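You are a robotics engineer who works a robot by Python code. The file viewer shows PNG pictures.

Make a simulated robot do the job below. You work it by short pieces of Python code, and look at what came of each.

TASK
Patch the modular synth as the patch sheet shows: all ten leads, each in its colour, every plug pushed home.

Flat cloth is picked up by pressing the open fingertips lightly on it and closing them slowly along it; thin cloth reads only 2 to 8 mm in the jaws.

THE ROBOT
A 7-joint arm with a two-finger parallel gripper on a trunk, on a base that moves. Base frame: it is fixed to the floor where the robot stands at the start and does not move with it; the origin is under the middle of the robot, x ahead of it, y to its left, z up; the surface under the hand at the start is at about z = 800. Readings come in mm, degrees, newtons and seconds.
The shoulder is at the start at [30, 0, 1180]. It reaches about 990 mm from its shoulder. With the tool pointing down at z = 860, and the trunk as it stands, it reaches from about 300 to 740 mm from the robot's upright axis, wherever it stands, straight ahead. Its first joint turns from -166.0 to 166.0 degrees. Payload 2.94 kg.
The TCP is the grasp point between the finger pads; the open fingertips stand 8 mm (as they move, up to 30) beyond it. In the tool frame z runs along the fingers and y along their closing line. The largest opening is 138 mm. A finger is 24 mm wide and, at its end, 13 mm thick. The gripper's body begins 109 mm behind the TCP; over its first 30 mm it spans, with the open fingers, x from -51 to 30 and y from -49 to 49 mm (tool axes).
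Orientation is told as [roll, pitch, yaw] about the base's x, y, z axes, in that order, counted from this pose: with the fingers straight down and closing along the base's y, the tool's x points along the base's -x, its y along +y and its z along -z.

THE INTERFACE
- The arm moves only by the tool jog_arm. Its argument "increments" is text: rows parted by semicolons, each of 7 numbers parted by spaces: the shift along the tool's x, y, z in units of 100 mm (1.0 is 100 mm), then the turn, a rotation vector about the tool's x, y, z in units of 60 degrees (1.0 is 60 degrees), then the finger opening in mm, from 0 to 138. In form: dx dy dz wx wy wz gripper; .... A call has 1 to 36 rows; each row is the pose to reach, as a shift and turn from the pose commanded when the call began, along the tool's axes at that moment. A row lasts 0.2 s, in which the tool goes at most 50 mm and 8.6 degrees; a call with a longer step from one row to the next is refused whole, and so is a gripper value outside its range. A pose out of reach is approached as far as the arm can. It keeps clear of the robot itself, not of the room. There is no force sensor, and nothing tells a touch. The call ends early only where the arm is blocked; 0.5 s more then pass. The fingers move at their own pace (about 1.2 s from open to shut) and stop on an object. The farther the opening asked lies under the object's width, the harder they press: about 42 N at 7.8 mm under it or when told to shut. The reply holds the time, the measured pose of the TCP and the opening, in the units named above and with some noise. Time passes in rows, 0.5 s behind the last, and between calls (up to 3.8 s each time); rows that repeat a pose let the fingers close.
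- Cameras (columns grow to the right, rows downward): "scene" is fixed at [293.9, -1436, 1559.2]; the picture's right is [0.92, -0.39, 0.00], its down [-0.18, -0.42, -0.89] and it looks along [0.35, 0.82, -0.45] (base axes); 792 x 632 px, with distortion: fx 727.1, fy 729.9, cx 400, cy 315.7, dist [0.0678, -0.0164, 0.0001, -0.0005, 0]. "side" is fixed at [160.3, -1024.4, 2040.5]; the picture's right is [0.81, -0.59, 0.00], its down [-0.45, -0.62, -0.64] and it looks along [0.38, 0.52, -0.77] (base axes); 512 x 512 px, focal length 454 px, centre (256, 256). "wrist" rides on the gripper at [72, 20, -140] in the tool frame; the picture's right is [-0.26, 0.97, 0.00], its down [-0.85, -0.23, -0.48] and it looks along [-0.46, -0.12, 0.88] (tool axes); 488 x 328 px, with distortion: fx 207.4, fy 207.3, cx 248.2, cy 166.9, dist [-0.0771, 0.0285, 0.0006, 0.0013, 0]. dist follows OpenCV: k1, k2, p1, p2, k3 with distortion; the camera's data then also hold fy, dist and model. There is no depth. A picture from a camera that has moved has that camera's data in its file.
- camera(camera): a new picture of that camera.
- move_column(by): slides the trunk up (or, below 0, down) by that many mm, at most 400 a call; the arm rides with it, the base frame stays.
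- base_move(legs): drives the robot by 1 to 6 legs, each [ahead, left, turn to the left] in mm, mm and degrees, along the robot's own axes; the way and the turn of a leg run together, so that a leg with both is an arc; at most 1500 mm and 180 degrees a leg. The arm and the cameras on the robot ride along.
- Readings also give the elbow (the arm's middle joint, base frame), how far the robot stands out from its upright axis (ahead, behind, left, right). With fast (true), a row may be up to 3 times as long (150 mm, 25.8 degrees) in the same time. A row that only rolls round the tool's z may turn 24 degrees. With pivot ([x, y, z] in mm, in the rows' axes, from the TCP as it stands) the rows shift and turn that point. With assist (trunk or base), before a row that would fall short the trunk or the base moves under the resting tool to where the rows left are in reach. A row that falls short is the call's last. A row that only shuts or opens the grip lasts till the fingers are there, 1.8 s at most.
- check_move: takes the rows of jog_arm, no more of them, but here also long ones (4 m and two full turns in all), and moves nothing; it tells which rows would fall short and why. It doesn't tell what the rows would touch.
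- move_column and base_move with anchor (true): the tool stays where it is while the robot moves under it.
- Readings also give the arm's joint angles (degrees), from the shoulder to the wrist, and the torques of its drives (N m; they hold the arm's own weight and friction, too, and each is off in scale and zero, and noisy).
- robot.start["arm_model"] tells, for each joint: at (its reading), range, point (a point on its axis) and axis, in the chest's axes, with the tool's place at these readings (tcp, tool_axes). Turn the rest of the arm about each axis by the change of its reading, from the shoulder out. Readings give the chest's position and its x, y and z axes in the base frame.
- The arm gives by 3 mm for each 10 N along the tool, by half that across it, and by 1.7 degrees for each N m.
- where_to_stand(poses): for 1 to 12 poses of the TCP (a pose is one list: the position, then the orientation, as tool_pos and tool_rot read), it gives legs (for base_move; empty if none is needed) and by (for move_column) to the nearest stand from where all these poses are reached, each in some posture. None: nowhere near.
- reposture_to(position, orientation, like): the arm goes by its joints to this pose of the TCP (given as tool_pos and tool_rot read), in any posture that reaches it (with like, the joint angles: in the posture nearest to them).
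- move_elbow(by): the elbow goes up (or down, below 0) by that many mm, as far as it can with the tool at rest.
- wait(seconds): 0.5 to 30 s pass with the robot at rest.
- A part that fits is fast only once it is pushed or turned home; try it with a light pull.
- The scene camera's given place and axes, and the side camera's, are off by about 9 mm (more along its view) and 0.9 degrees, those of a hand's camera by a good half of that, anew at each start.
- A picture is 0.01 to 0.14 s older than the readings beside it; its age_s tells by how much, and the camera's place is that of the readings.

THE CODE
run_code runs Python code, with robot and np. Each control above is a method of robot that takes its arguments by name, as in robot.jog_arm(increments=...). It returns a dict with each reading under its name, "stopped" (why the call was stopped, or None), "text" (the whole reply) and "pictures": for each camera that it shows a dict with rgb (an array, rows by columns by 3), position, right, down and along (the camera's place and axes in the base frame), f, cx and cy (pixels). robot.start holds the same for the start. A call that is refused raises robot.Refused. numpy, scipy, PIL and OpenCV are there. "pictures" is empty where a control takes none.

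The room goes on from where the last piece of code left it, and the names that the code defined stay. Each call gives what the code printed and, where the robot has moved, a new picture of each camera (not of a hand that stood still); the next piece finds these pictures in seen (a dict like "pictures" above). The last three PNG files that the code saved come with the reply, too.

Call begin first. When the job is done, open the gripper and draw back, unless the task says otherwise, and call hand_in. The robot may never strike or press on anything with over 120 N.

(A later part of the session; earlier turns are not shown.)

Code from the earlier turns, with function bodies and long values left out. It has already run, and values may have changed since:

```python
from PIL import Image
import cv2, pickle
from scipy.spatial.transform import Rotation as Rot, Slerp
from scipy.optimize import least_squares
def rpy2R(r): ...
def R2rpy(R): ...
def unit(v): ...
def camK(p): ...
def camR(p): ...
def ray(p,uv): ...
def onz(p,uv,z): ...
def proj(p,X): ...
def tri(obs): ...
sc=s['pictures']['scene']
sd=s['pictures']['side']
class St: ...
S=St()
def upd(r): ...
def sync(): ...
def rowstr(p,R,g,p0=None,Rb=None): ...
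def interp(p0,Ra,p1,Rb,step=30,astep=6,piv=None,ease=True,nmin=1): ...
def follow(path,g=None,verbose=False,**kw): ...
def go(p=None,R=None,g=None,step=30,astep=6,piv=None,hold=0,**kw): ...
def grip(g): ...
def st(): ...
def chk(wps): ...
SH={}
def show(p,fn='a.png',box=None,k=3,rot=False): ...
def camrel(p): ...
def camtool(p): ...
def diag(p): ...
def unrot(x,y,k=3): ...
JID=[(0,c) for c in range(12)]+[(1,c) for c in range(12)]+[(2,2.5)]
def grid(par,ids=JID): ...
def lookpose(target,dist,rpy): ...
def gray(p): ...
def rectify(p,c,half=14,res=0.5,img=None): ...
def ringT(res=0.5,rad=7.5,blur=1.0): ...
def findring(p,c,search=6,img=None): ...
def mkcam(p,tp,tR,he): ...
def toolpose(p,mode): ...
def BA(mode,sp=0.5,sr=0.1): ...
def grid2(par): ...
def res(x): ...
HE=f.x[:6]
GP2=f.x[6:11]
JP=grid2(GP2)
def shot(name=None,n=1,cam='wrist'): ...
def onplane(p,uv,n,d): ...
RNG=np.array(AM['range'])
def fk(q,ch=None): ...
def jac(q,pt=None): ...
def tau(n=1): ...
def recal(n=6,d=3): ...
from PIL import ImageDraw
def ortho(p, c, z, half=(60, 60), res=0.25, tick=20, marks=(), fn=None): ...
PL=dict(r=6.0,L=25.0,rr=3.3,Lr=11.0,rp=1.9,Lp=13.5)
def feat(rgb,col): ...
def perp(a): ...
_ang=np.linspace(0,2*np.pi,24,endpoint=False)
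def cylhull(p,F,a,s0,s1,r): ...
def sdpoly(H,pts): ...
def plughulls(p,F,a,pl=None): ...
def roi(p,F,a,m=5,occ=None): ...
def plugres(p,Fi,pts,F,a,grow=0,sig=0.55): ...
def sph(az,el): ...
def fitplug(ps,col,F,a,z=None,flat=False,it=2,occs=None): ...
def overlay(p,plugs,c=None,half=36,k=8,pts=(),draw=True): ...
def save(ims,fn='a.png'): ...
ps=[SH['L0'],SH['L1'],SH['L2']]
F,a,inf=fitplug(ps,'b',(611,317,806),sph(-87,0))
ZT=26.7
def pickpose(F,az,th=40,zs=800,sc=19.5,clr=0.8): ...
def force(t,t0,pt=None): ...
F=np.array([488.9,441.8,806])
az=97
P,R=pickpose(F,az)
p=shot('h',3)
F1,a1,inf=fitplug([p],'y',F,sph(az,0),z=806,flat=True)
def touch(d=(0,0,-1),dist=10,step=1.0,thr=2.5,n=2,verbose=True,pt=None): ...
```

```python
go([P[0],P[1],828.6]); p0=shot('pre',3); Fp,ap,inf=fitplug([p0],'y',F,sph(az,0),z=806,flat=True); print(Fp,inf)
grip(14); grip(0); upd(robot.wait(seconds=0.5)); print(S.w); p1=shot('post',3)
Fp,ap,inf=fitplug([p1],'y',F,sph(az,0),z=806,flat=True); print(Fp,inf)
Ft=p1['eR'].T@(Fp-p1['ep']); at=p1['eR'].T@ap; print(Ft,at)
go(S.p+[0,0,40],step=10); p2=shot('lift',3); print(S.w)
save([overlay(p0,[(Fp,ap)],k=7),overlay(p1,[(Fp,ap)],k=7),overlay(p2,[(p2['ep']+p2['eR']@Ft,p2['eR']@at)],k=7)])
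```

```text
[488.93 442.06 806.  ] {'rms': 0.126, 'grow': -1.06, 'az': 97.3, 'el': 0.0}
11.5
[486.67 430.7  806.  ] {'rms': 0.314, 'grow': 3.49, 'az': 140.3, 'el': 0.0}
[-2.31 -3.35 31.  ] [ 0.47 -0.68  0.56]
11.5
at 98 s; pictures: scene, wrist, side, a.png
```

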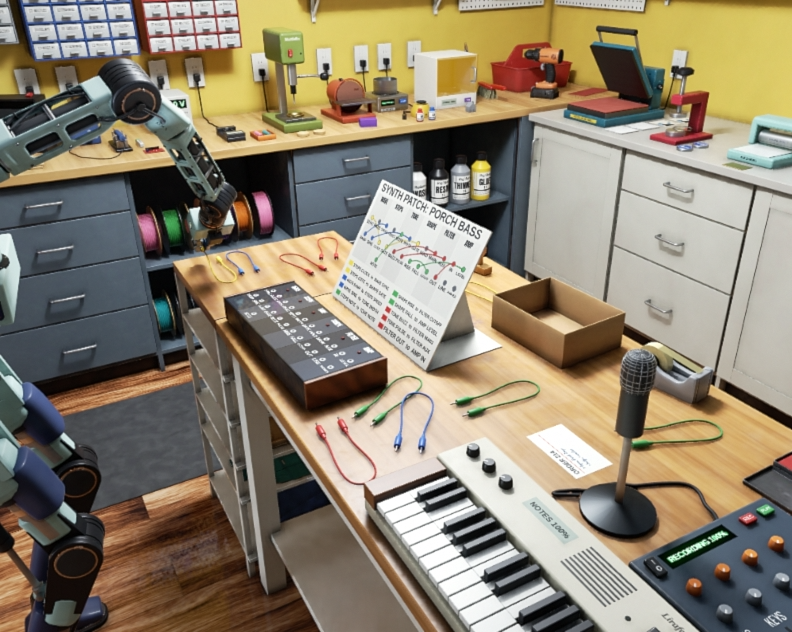

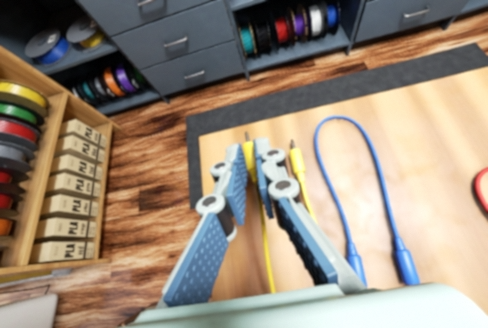

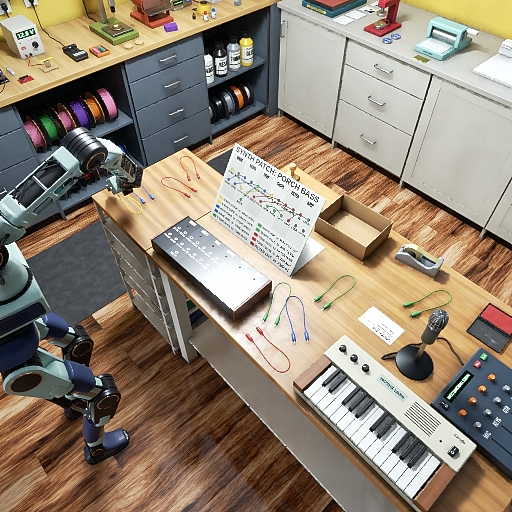

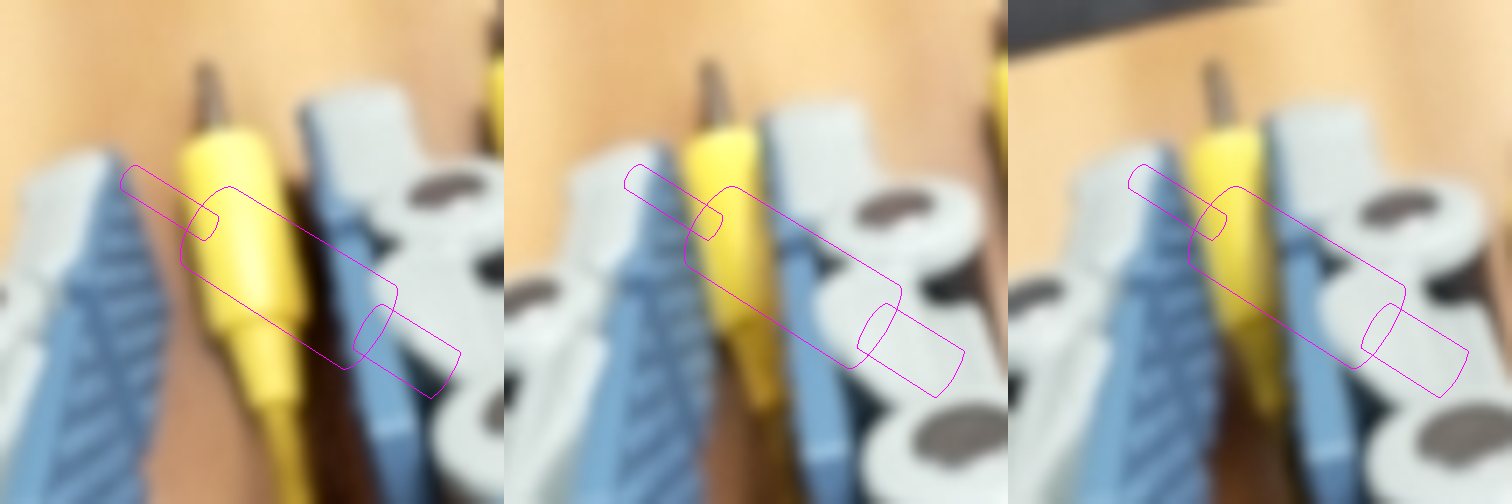

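```python
_feat=feat
def feat(rgb,col):
    v=_feat(rgb,col)
    if col=='y':
        f=rgb.astype(np.float32); v=v*np.clip(((f[...,1]-f[...,2])/(f.sum(2)+60)-0.02)/0.03,0,1)
    return v
p0=SH['pre']; Fp=np.array([488.93,442.06,806.]); ap=sph(97.2,0)
Ft=p0['eR'].T@(Fp-p0['ep']); at=p0['eR'].T@ap; print(Ft,at)
def crop(cam,P,half=(70,70),k=4,n=2):
    q=shot(None,n,cam); c=proj(q,P); x0,y0=int(c[0])-half[0],int(c[1])-half[1]
    return np.array(Image.fromarray(q['rgb']).crop((x0,y0,x0+2*half[0],y0+2*half[1])).resize((2*half[0]*k,2*half[1]*k),Image.LANCZOS))
ims=[]
go([495,390,950],[0,5,-83],step=15); ims.append(crop('scene',[510,380,920],(60,90)))
go([500,380,1020],[0,-40,-83],step=15); ims.append(crop('scene',[510,380,920],(60,90)))
go([500,340,1200],step=15); upd(robot.wait(seconds=2)); ims.append(crop('scene',[510,340,1050],(60,90))); st()
save(ims)
```

```text
[ 4.67  0.28 39.43] [ 0.64 -0.    0.77]
!! STOP None 85.76444484750068 0.2927195572650947
clock: 104.6
tool_pos: [499.3, 356.8, 1115.9]
tool_rot: [0.1, -39.9, -82.8]
width: 11.5
joint angles: [-55.8, 68.8, -35.7, 20.2, -1.9, 116.2, 117.1]
joint torques: [0.19, -21.2, -2.89, -6.66, -0.87, 0.54, 0.12]
elbow: [241.7, 274.6, 1269.6]
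out of reach, approached as far as the arm can: row 8 (row 8: joint 6 at its end (1 is at the shoulder); short by 15.0 mm and 0.0 degrees)
joints allow a turn about the tool's z of: [60.0, -290.0]
trunk travel left (down, up): [-387.0, 67.0]
robot x, y, heading: [-0.7, -3.2, -0.1]
stands out: [540.0, 283.0, 589.0, 283.0]
chest position: [1.0, -0.2, 1164.9]
chest axes: [[1.0, 0.0, 0.0002], [0.0, 1.0, 0.0001], [-0.0002, -0.0001, 1.0]]
Traceback (most recent call last):
  File "code21", line 16, in <module>
    go([500,340,1200],step=15); upd(robot.wait(seconds=2)); ims.append(crop('scene',[510,340,1050],(60,90))); st()
    ~~^^^^^^^^^^^^^^^^^^^^^^^^
  File "code4", line 44, in go
    return follow(path,g,**kw)
  File "code4", line 36, in follow
    print('!! STOP',r['stopped'],e,ea); print(r['text']); sync(); raise RuntimeError('move fell short')
                                                                  ^^^^^^^^^^^^^^^^^^^^^^^^^^^^^^^^^^^^^
RuntimeError: move fell short
at 105 s; pictures: scene, wrist, side
```

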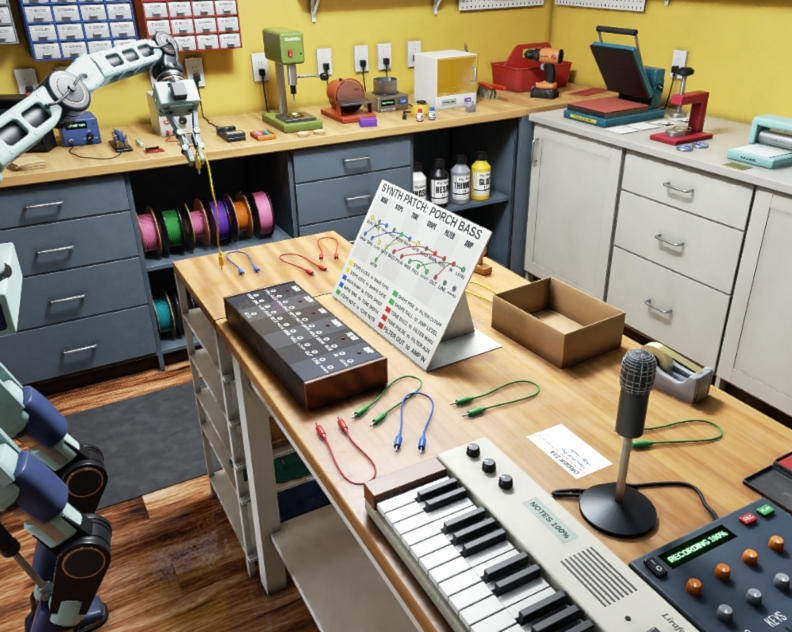

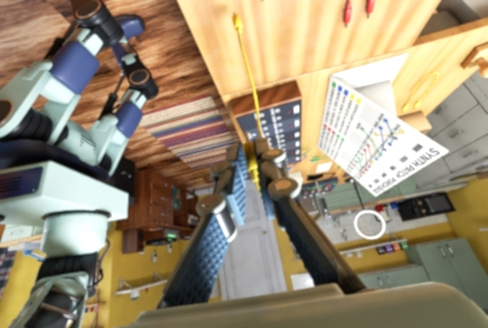

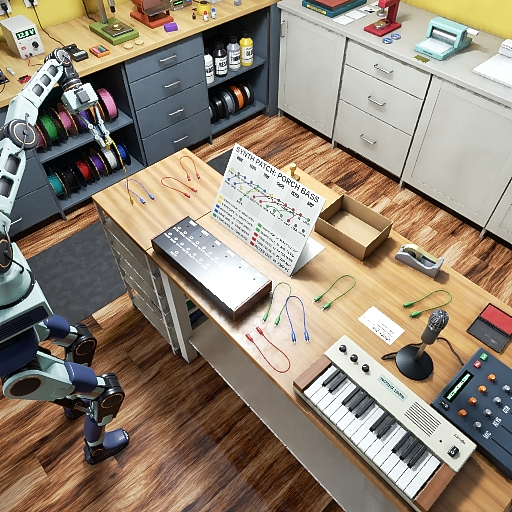

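```python
_follow=follow
def follow(path,g=None,check=True,**kw):
    if check and (np.linalg.norm(path[-1][0]-S.p)>15 or len(path)>3):
        idx=np.unique(np.linspace(0,len(path)-1,min(36,len(path))).round().astype(int))
        # rows are relative to the present pose
        t=robot.check_move(increments='; '.join(rowstr(path[i][0],path[i][1],S.g) for i in idx))['text']
        if 'every row is in reach' not in t: raise RuntimeError('check: '+t)
    return _follow(path,g,**kw)
ims.append(crop('scene',[510,340,980],(60,90)))
save(ims)
save([crop('side',[500,330,980],(50,60),7,4),crop('scene',[500,330,1100],(30,42),10,4)],'b.png')
```

```text
at 108 s; pictures: a.png, b.png
```

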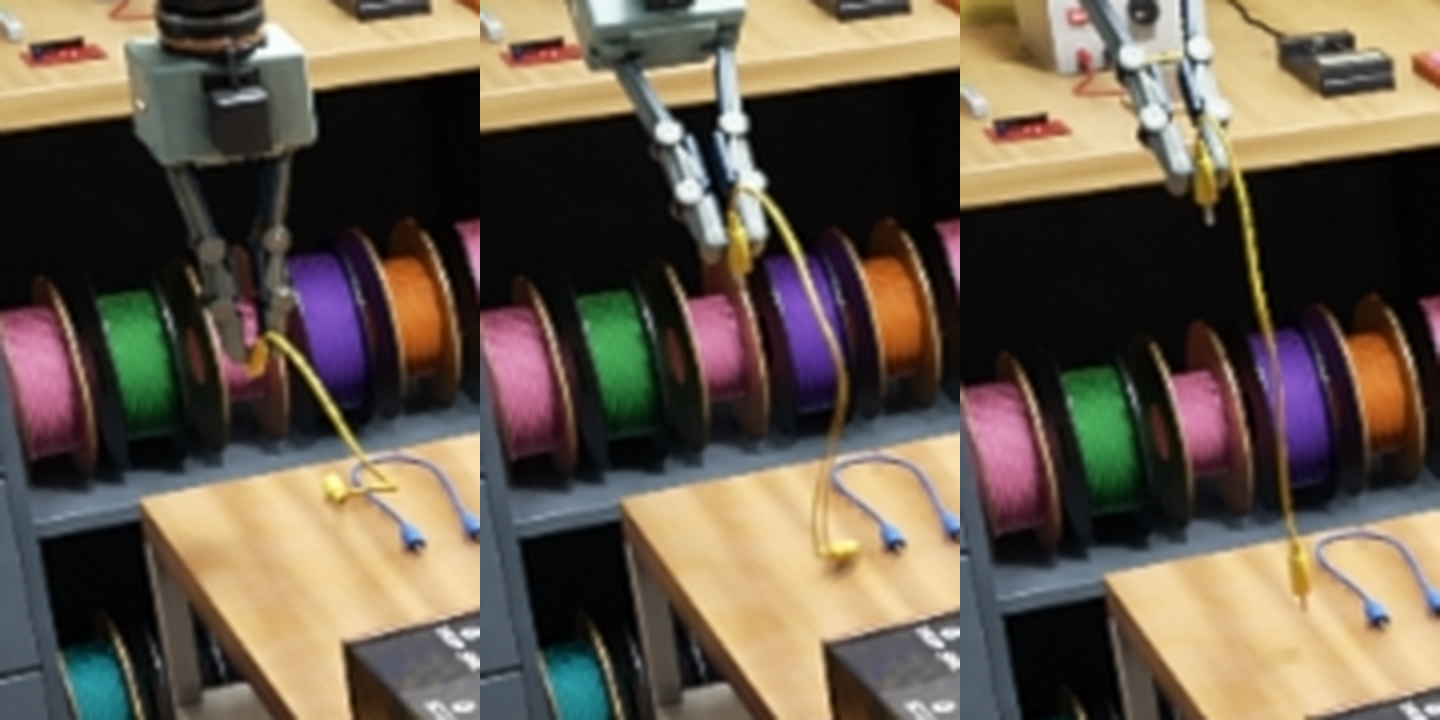

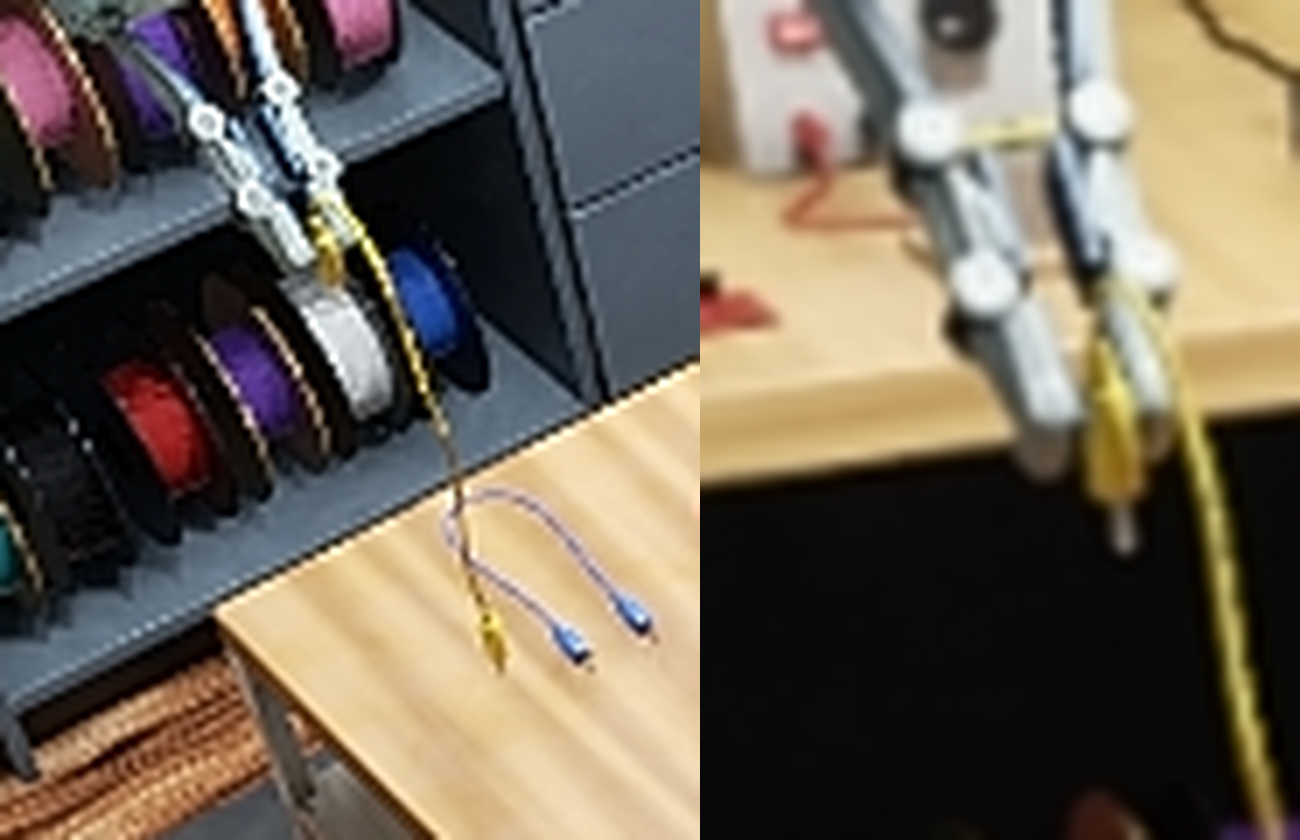

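```python
YAW=GP2[3]; EX=sph(YAW,0); EY=sph(YAW+90,0); ZP=JP[0,2]
def jack(r,c): return JP[JID.index((r,c))].copy()
def pan(row_mm,col,h=0): return GP2[:3]-EY*34*(col-5.5)-EX*row_mm+np.array([0,0,h])
def Rins(at,yaw=None):
    th=np.degrees(np.arctan2(at[0],at[2])); return rpy2R([0,-th,YAW if yaw is None else yaw])
R=Rins(at)
go([470,300,1130],[0,-40,-50],step=12,astep=3)
go([470,250,1200],R,step=12,astep=3)
Q=pan(78,9.5); print(Q)
go([Q[0]-60,Q[1]-8,1200],step=15,hold=5); upd(robot.wait(seconds=2)); st()
a=shot('hs',2,'scene'); b=shot('hd',2,'side'); p=shot('hw',2)
save([crop('scene',[Q[0],Q[1],1030],(60,110)),crop('side',[Q[0],Q[1],1030],(50,73),6)]); show(p,'b.png',k=2)
```

```text
[ 569.3  -266.08  857.31]
cmd [ 509.3  -274.08 1200.  ] [ -0.   -40.06   9.04] meas [ 510.3 -274.7 1200.7] [  0. -40.   9.] w 11.5 q [-74.6 -53.3 -79.7 103.2 -45.6  50.5 -10. ] elb [-14.0, -283.6, 1386.1] t 126.4
at 126 s; pictures: scene, wrist, side, a.png, b.png
```

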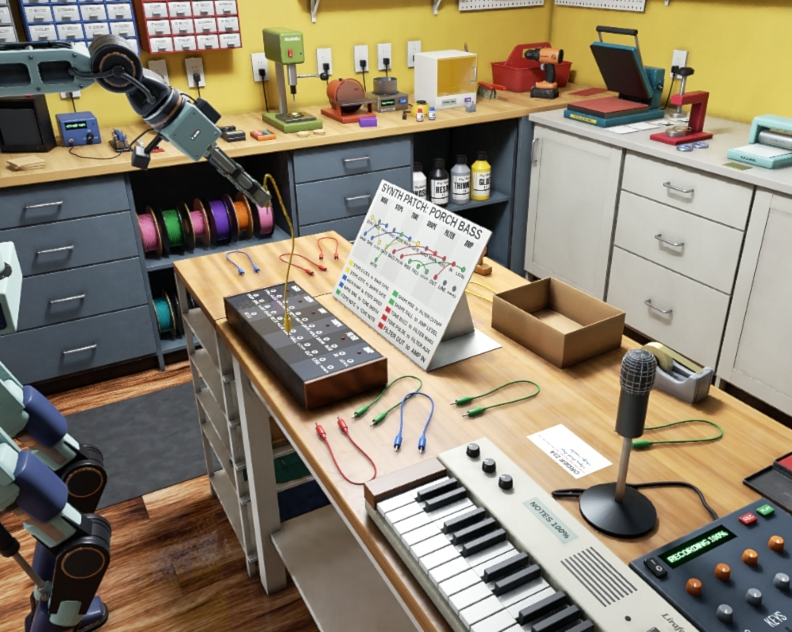

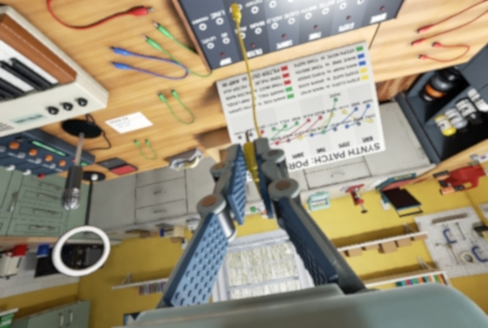

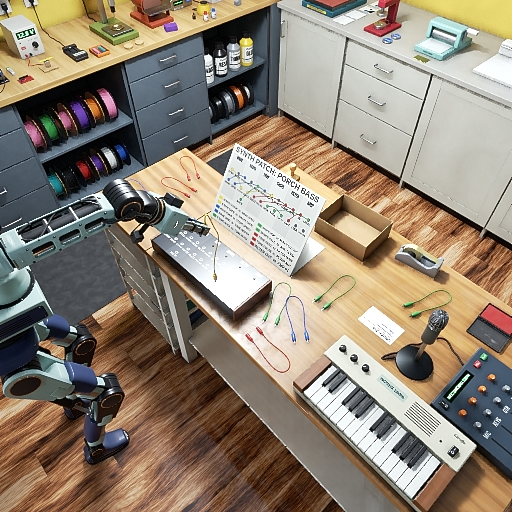

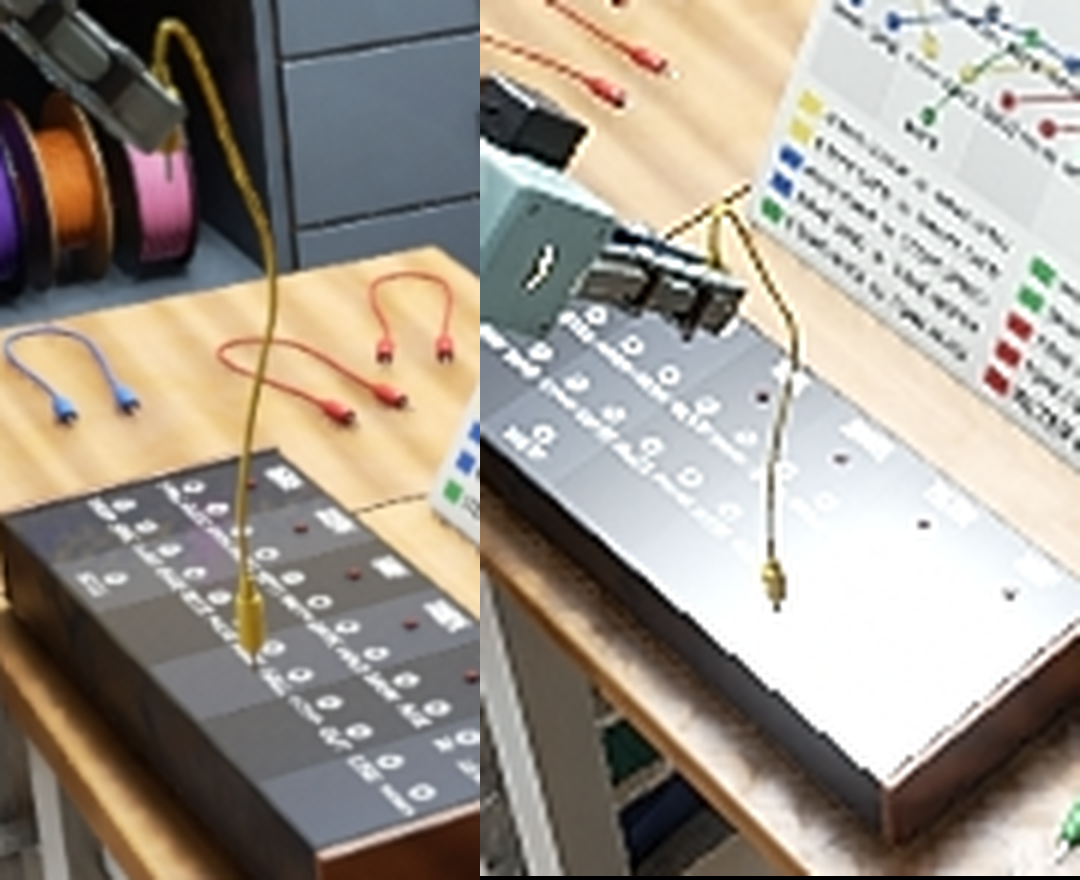

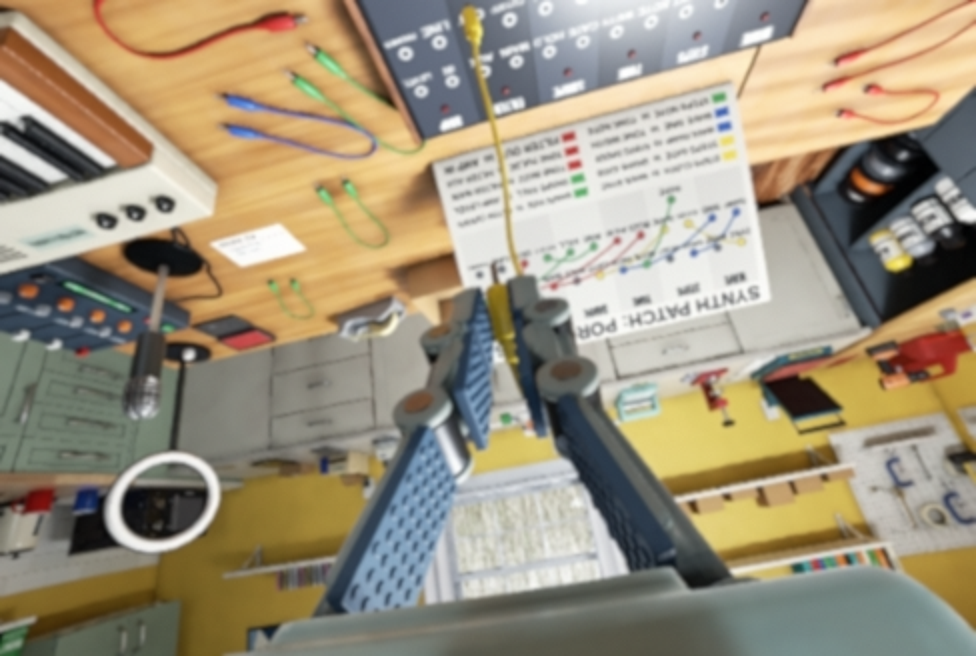

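```python
def adj(p,x):
    q=dict(p); Rc=Rot.from_rotvec(np.radians(x[3:6])).as_matrix()@camR(p)
    q['position']=np.array(p['position'])+x[:3]; q['right'],q['down'],q['along']=Rc.T
    return q
scA=dict(SH['gs138']); scA['rgb']=np.mean([SH['gs%d'%g]['rgb'] for g in (138,60,30,12,0)]+[sc['rgb']],0).astype(np.uint8)
def b2(x,y): return (170+(x+.5)/3.5-.5,210+(y+.5)/3.5-.5)
man={(0,11):b2(630,528),(1,11):b2(562,549),(0,0):b2(362,283),(1,0):b2(301,299),(2,2.5):b2(293,363),(0,6):b2(497,405)}
pri=np.array([9,9,9,.9,.9,.9])
f=least_squares(lambda x:np.r_[(proj(adj(scA,x),[jack(*k) for k in man])-np.array(list(man.values()))).ravel()/0.4,x/pri],np.zeros(6)); print(f.x,f.fun[:12]*0.4)
XS=f.x
def blob(p,uv,r=3.2):
    g=gray(p); 
    for _ in range(6):
        U,V=np.meshgrid(np.arange(int(uv[0])-7,int(uv[0])+8),np.arange(int(uv[1])-7,int(uv[1])+8))
        w=np.clip(g[V,U]-110,0,None)*np.clip((r+1-np.hypot(U-uv[0],(V-uv[1])*1.3)),0,1); uv=np.array([(w*U).sum(),(w*V).sum()])/w.sum()
    return uv
for it in range(2):
    q=adj(scA,XS); D={}
    for k,c in enumerate(JP):
        # template matching in the panel plane
        res=0.5; T,M=ringT(res,7.0,blur=1.6); half=res*(T.shape[0]//2+6)
        I,_=rectify(q,c,half,res); C=cv2.matchTemplate(I,T,cv2.TM_CCOEFF_NORMED,mask=M)
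        i,j=np.unravel_index(np.argmax(C),C.shape)
        if 0<i<C.shape[0]-1 and 0<j<C.shape[1]-1:
            di=0.5*(C[i-1,j]-C[i+1,j])/(C[i-1,j]-2*C[i,j]+C[i+1,j]); dj=0.5*(C[i,j-1]-C[i,j+1])/(C[i,j-1]-2*C[i,j]+C[i,j+1])
            D[k]=(proj(q,c+np.array([(i+di-6)*res,(j+dj-6)*res,0])),C[i,j])
    ks=list(D); uv=np.array([D[k][0] for k in ks])
    f=least_squares(lambda x:np.r_[(proj(adj(scA,x),JP[ks])-uv).ravel()/0.15,x/pri],XS,loss='soft_l1'); XS=f.x; print(len(ks),XS,np.std(f.fun[:-6].reshape(-1,2),0)*.15,np.mean([D[k][1] for k in ks]))
def c2(x,y): return (80+(x+.5)/3.5-.5,120+(y+.5)/3.5-.5)
man={(0,0):c2(347,378),(1,0):c2(315,399),(2,2.5):c2(337,465),(0,6):c2(478,485),(0,7):c2(503,502),(1,6):c2(446,508),(0,4):c2(434,447)}
f=least_squares(lambda x:np.r_[(proj(adj(sd,x),[jack(*k) for k in man])-np.array(list(man.values()))).ravel()/0.4,x/pri],np.zeros(6)); print(f.x,f.fun[:14]*0.4); XD=f.x
_shot2=shot
def shot(name=None,n=1,cam='wrist'):
    p=_shot2(None,n,cam)
    if cam=='scene': p=adj(p,XS)
    if cam=='side': p=adj(p,XD)
    if name: SH[name]=p
    return p
a=shot('hs',6,'scene'); b=shot('hd',2,'side'); p=shot('hw',2)
Fw=p['ep']+p['eR']@Ft; aw=p['eR']@at; print(Fw,aw)
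print(tri([(a,(288.3,333.5)),(p,(235,2))]))
save([overlay(a,[(Fw,aw)],half=22,k=14),overlay(a,[],c=proj(a,jack(1,8)),half=40,k=8,pts=JP)])
```

```text
[  1.12 -10.26  -3.7    0.3    0.73   0.54] [ 0.34 -0.04 -0.12  0.18 -0.1   0.08 -0.1  -0.19  0.2  -0.11 -0.22  0.09]
25 [ 2.65 -8.47 -3.91  0.28  0.8   0.54] [0.04 0.06] 0.7451091
25 [ 2.72 -8.59 -3.61  0.28  0.82  0.54] [0.04 0.06] 0.74547505
[ 0.6   0.73  0.6   0.57  0.22 -0.04] [-0.05  0.02 -0.11  0.11  0.2  -0.36  0.25 -0.24 -0.15  0.32  0.1   0.02 -0.25  0.12]
[ 531.72 -270.74 1167.47] [ 0. -0. -1.]
(array([ 553.  , -248.38,  909.02]), [[-0.5, 0.4], [0.2, 0.9]])
at 126 s; pictures: a.png
```

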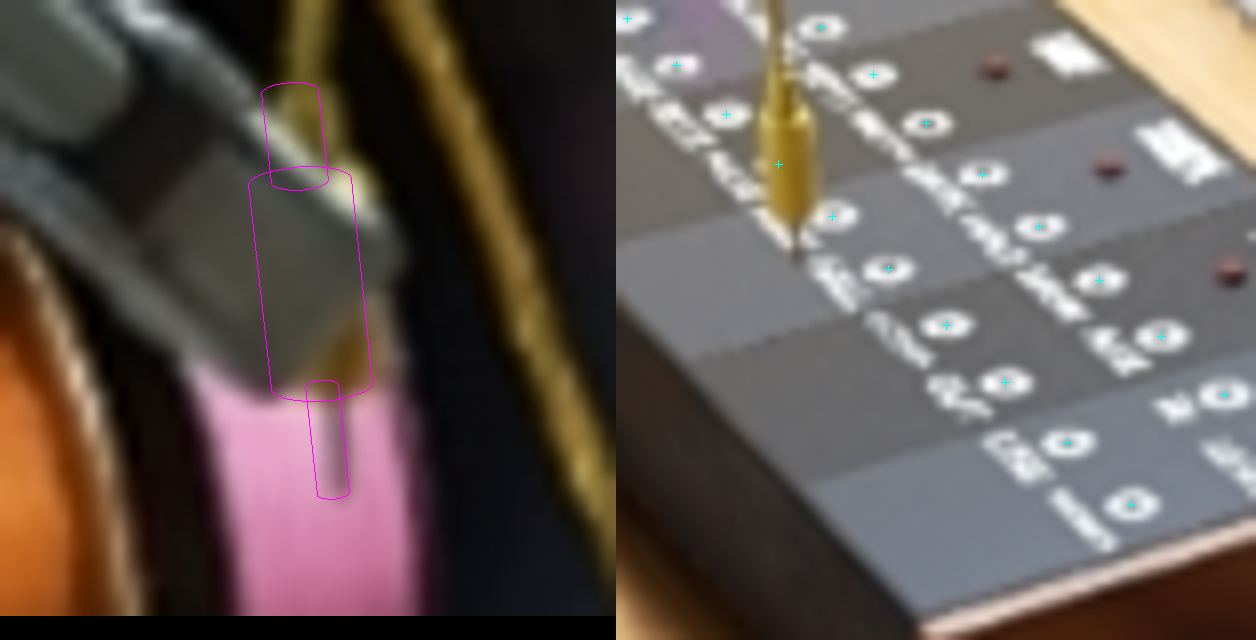

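```python
def chest(): return (np.array(S.r['chest position'],float),np.array(S.r['chest axes'],float).T)
def ik(p,R,q0,ch=None,w3=0.02):
    R=np.array(R,float); R=rpy2R(R) if R.shape==(3,) else R; ch=ch or chest()
    def res(q):
        a,b,_,_=fk(q,ch)
        return np.r_[(a-p),np.degrees(Rot.from_matrix(b@R.T).as_rotvec())*3,w3*q[2]*0.2]
    f=least_squares(res,np.clip(q0,RNG[:,0]+3,RNG[:,1]-3),bounds=(RNG[:,0]+2,RNG[:,1]-2),max_nfev=60)
    return f.x,np.linalg.norm(f.fun[:6])
def laypath(tip0,Pend,R,off,H=295,bulge=35,n=24):
    # TCP path: from the place where the hanging tip touches tip0 to Pend
    A=np.array([tip0[0]-off[0],tip0[1]-off[1],tip0[2]+H]); out=[]
    for t in np.linspace(0,1,n+1)[1:]:
        p=A+(Pend-A)*t; hd=unit(np.r_[(Pend-A)[:2],0])
        out.append((p+bulge*np.sin(np.pi*t)*(hd+np.array([0,0,1.]))/2,R))
    return A,out
def hoverpose(j,Ft,at,h,yaw=None):
    R=Rins(at,yaw); return j+np.array([0,0,h+PL['Lp']])-R@Ft,R
Ph,R=hoverpose(jack(1,2),Ft,at,15)
A,path=laypath(Q,Ph,R,(43,12))
print(chk([(A,R)]+path))
print(ik(S.p+[30,0,30],S.R,[20,20,0,100,0,30,0]))
print(ik(Ph,S.R,[0,20,0,100,0,30,0]))
```

```text
every row is in reach
(array([ 41.74,  12.09,   0.  ,  95.42,  39.36,  51.81, -70.05]), np.float64(1.72504968844925e-13))
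(array([ 14.05,  31.77,   8.15, 132.92, -17.4 , -23.93,   0.78]), np.float64(0.003972505087453494))
at 126 s; pictures: scene, wrist, side
```

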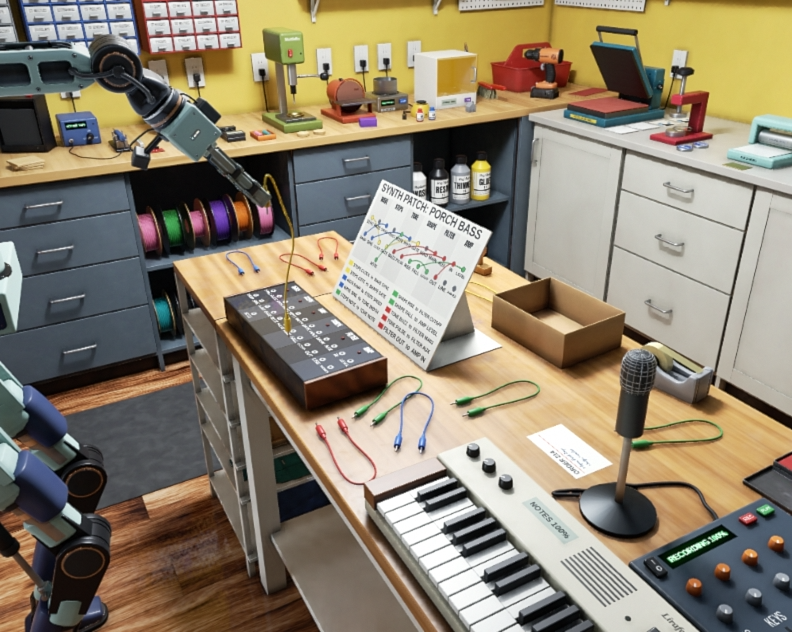

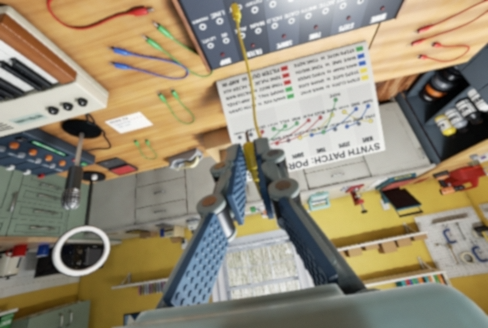

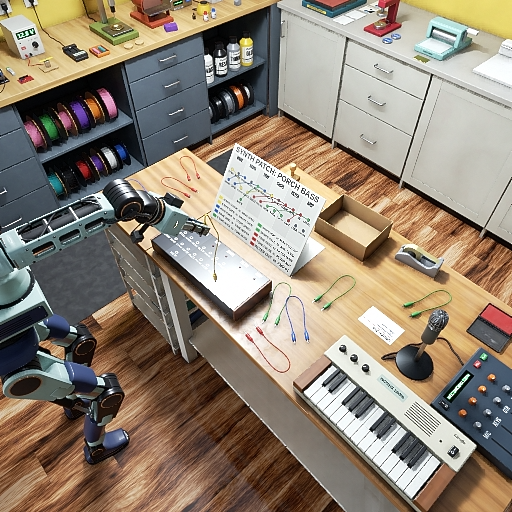

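```python
go([A[0],A[1],1200],R,step=6,hold=5); go(A,step=8); follow(path); st()
p=shot('hv',3); a=shot('hs',4,'scene')
Fw=p['ep']+p['eR']@Ft; aw=p['eR']@at; print(Fw,aw,jack(1,2))
save([overlay(p,[(Fw,aw)],half=45,k=7,pts=JP),overlay(a,[(Fw,aw)],half=22,k=14,pts=JP)])
save([crop('scene',pan(40,5.5),(100,75),6)],'b.png')
```

```text
cmd [543.31 -12.29 919.  ] [  0.   -40.06   9.04] meas [544.1 -12.5 920.5] [  0.1 -40.1   9.1] w 11.5 q [-142.8  -36.8 -146.1  133.1   10.   -23.2  -35.2] elb [233.6, -130.2, 1437.1] t 135.1
[565.69  -8.55 886.49] [ 0. -0. -1.] [564.81  -8.59 857.31]
at 135 s; pictures: scene, wrist, side, a.png, b.png
```

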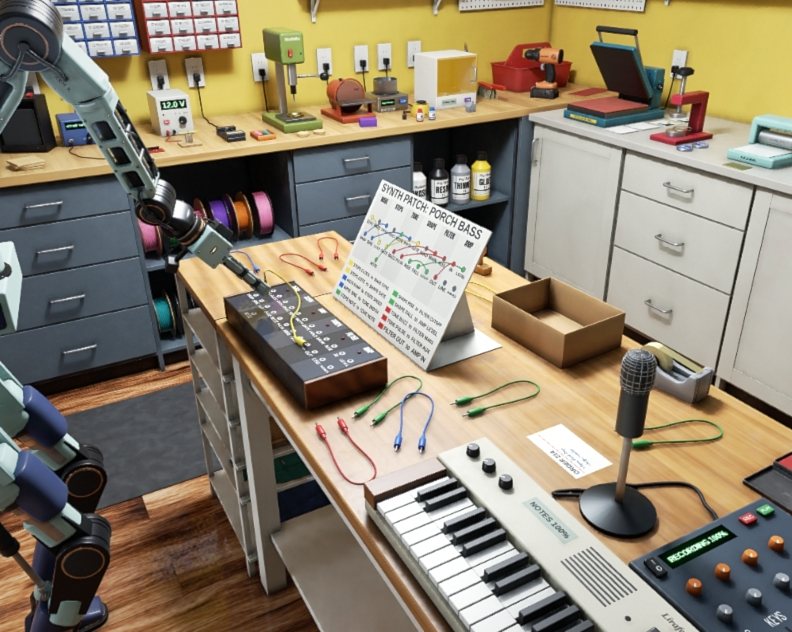

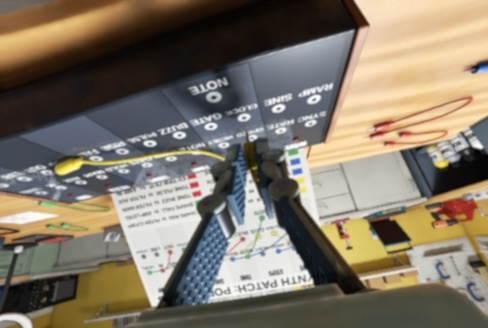

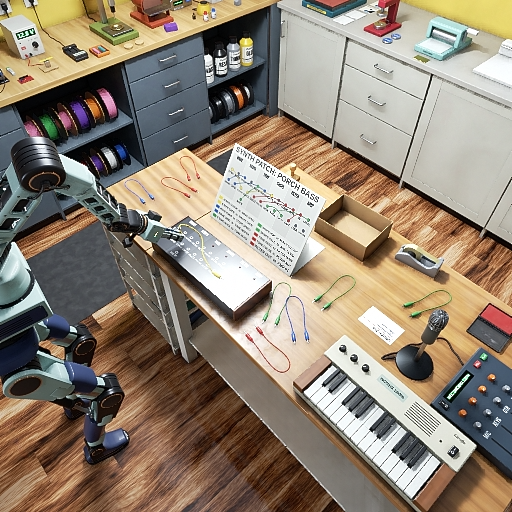

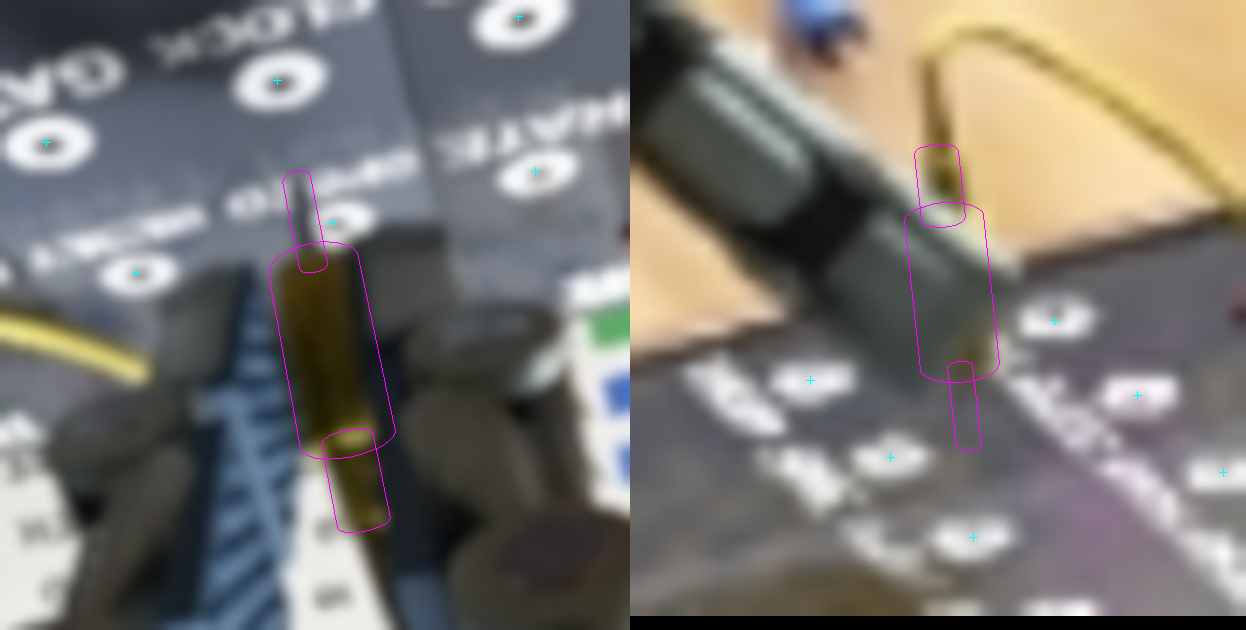

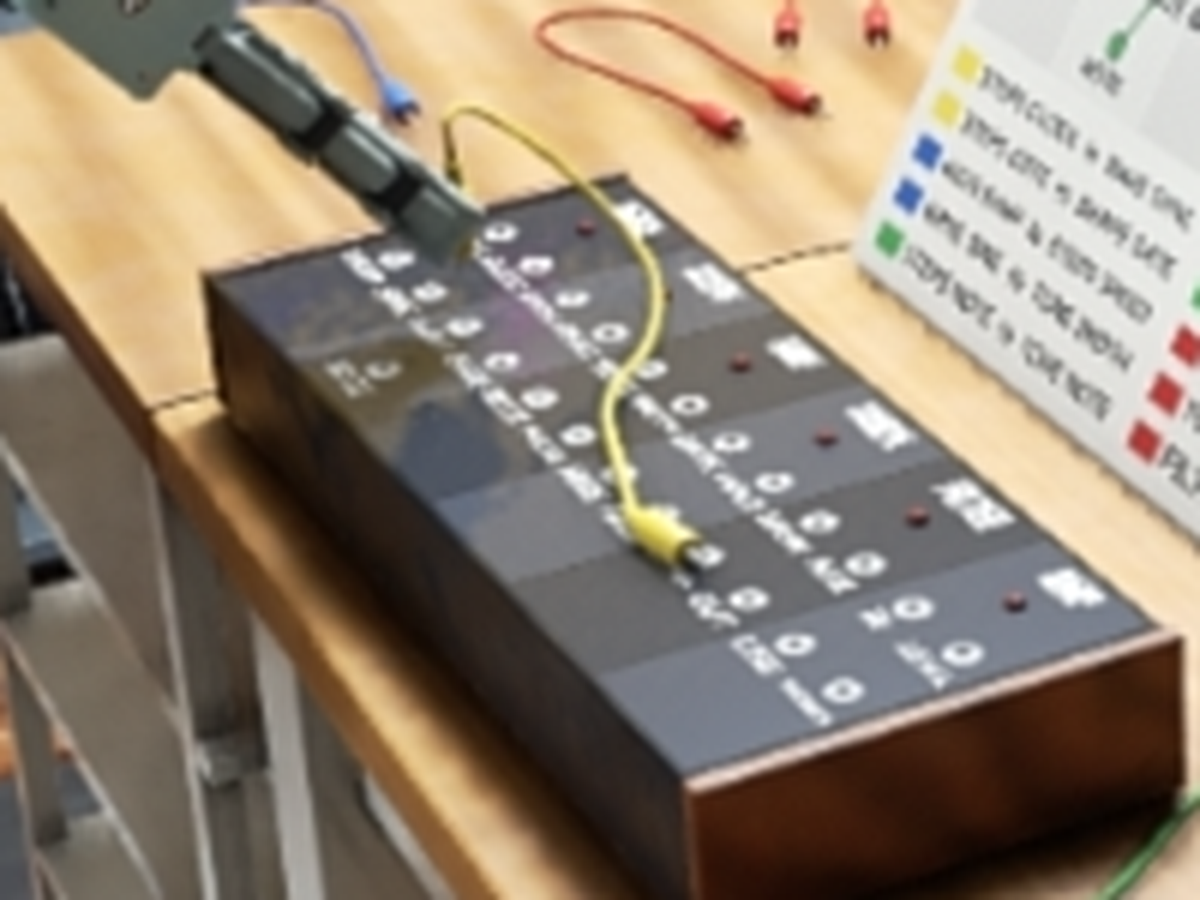

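```python
from scipy.ndimage import spline_filter
def localize(p,verbose=True,sp=0.8,sr=0.12,search=4,excl=()):
    img=gray(p)
    for it in range(2):
        D={}
        for k,c in enumerate(JP):
            if JID[k] in excl or np.linalg.norm(c-p['position'])>330: continue
            o=findring(p,c,search if it==0 else 2,img)
            if o and o[1]>0.85 and o[3]>12: D[k]=o[0]
        if len(D)<2:
            print('localize: too few rings',len(D)); return p
        ks=list(D); uv=np.array([D[k] for k in ks]); ep,eR=p.get('ep0',p['ep']),p.get('eR0',p['eR'])
        mk=lambda x:(ep+x[:3],Rot.from_rotvec(np.radians(x[3:])).as_matrix()@eR)
        f=least_squares(lambda x:np.r_[(proj(mkcam(p,*mk(x),HE),JP[ks])-uv).ravel()/0.1,x/np.array([sp]*3+[sr]*3)],np.zeros(6),loss='soft_l1')
        a,b=mk(f.x); p=mkcam(p,a,b,HE); p['ep0'],p['eR0']=ep,eR; p['ep'],p['eR']=a,b
    if verbose: print('loc',len(ks),'rings',f.x,'rms px %.2f'%(0.1*np.std(f.fun[:-6])))
    return p
def tipw(p): return p['ep']+p['eR']@(Ft+at*PL['Lp'])
j=jack(1,2)
for h in (6,3):
    p=localize(shot('hv',3)); e=j+[0,0,h]-tipw(p); print('err',e); go(S.p+e,step=5)
p=localize(shot('hv',3)); print(tipw(p)-j)
Fw=p['ep']+p['eR']@Ft; aw=p['eR']@at; a=shot('hs',8,'scene')
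save([overlay(p,[(Fw,aw)],c=proj(p,j),half=22,k=12,pts=JP),overlay(p,[(Fw,aw)],c=proj(p,j),half=22,k=12,draw=False),overlay(a,[(Fw,aw)],c=proj(a,j+[0,0,10]),half=14,k=18,pts=JP,draw=False)])
```

```text
loc 12 rings [ 0.07 -0.31 -0.36 -0.02  0.01 -0.03] rms px 0.07
err [-0.96  0.31 -9.31]
loc 9 rings [-0.46 -0.34 -0.23  0.03  0.01  0.03] rms px 0.11
err [-0.38  1.11 -3.3 ]
loc 7 rings [ 0.66 -1.65  0.54  0.04  0.04  0.03] rms px 0.09
[ 0.02 -0.08  3.  ]
at 138 s; pictures: scene, wrist, side, a.png
```

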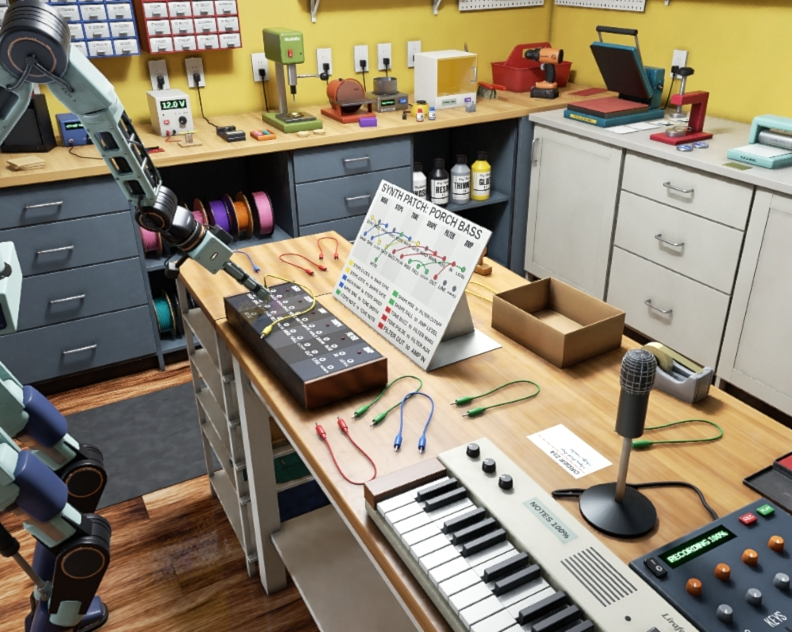

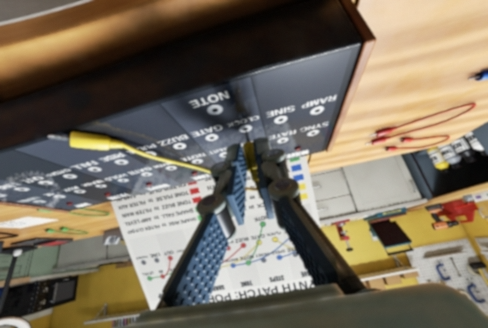

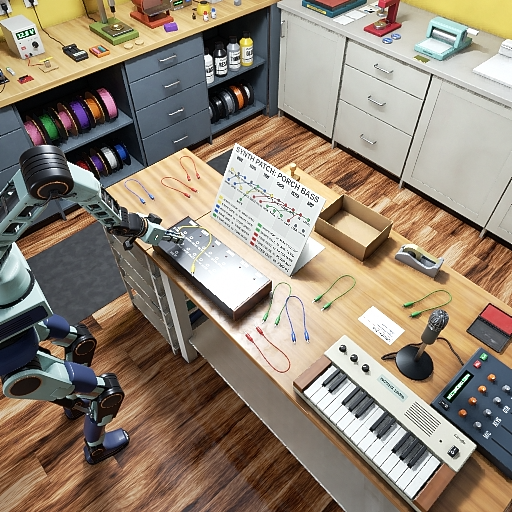

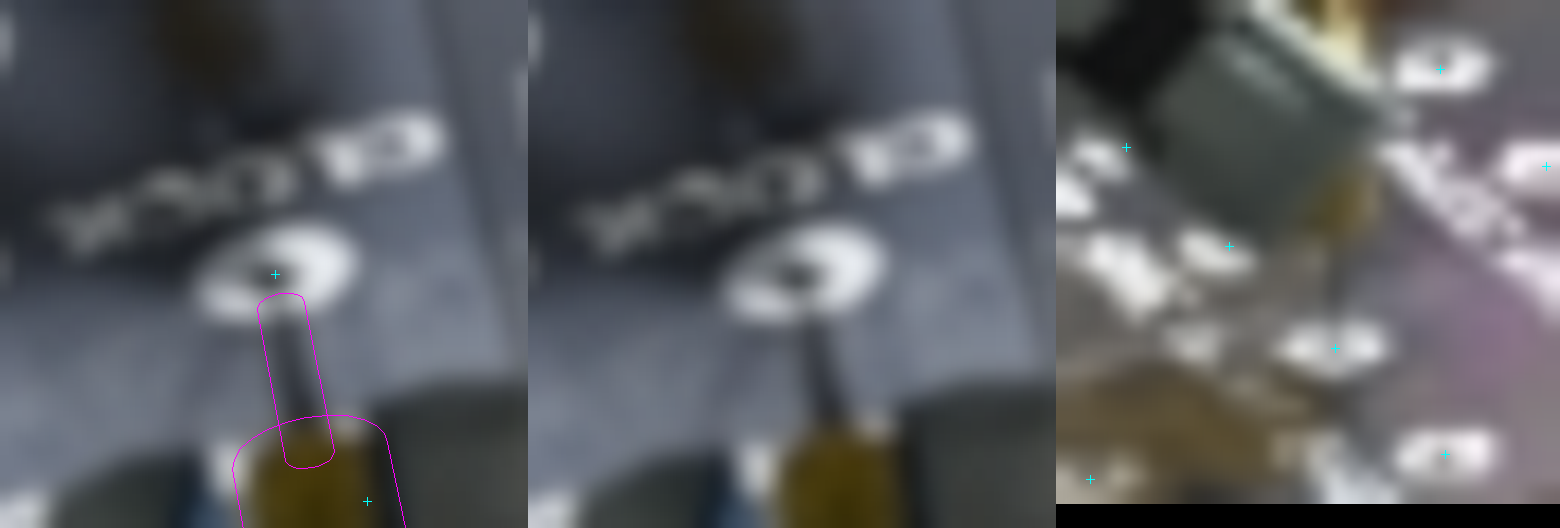

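```python
p0=S.p.copy(); tip0=tipw(p); go(p0+[0,0,-1]); t0=tau(3)
for k in np.arange(2,22,1.0):
    go(p0+[0,0,-k]); t=tau(2); Fv=force(t,t0,S.p+S.R@Ft)
    q=localize(shot(None,1),False)
    print(k,'tip',tipw(q)-j,'F',Fv,'w',S.w)
    if Fv[2]>(7 if k<8 else 18): break
p=localize(shot('hv',3)); Fw=p['ep']+p['eR']@Ft; aw=p['eR']@at; a=shot('hs',8,'scene')
save([overlay(p,[(Fw,aw)],c=proj(p,j),half=22,k=12,pts=JP),overlay(p,[(Fw,aw)],c=proj(p,j),half=22,k=12,draw=False),overlay(a,[(Fw,aw)],c=proj(a,j+[0,0,10]),half=14,k=18,pts=JP,draw=False)])
```

```text
2.0 tip [0.07 0.24 0.94] F [ 0.45 -0.42 -0.93] w 11.5
3.0 tip [-0.21  0.38 -0.31] F [ 0.53 -0.49 -1.  ] w 11.5
4.0 tip [-0.07  0.32 -1.26] F [-0.38 -0.9  -0.06] w 11.5
5.0 tip [-0.35  0.01 -2.18] F [ 0.6  -1.15 -0.87] w 11.5
6.0 tip [-0.28  0.11 -2.71] F [ 1.61 -0.7  -1.21] w 11.5
7.0 tip [-0.26  0.09 -3.97] F [ 2.14 -0.99 -0.31] w 11.5
8.0 tip [-0.28  0.1  -4.13] F [ 1.64 -1.03  0.02] w 11.5
9.0 tip [-0.29  0.12 -5.62] F [ 1.87 -1.63 -0.25] w 11.5
10.0 tip [-0.29  0.09 -6.97] F [ 0.34 -2.2  -1.09] w 11.5
11.0 tip [-0.32  0.06 -6.96] F [ 1.1  -2.96 -0.93] w 11.5
12.0 tip [-0.27  0.1  -7.54] F [ 1.   -3.41  0.53] w 11.5
13.0 tip [-0.26  0.09 -8.14] F [ 0.53 -3.21  2.26] w 11.5
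14.0 tip [-0.1   0.12 -8.6 ] F [-0.84 -3.22  3.37] w 11.5
15.0 tip [-0.17  0.11 -9.18] F [ 0.04 -2.71  3.23] w 11.5
16.0 tip [-0.11  0.12 -9.54] F [-0.85 -2.84  5.33] w 11.5
17.0 tip [ -0.15   0.1  -11.98] F [-0.05 -3.18  2.72] w 11.5
18.0 tip [ -0.06   0.13 -12.32] F [-1.17 -3.18  4.08] w 11.5
19.0 tip [ -0.1    0.1  -13.58] F [-0.48 -3.54  3.  ] w 11.5
20.0 tip [ -0.15   0.1  -13.56] F [-0.09 -2.95  4.76] w 11.5
21.0 tip [ -0.05   0.13 -13.61] F [ 0.06 -3.2   6.48] w 11.5
loc 3 rings [ 0.01 -0.49 -0.12  0.04  0.01 -0.  ] rms px 0.05
at 158 s; pictures: scene, wrist, side, a.png
```

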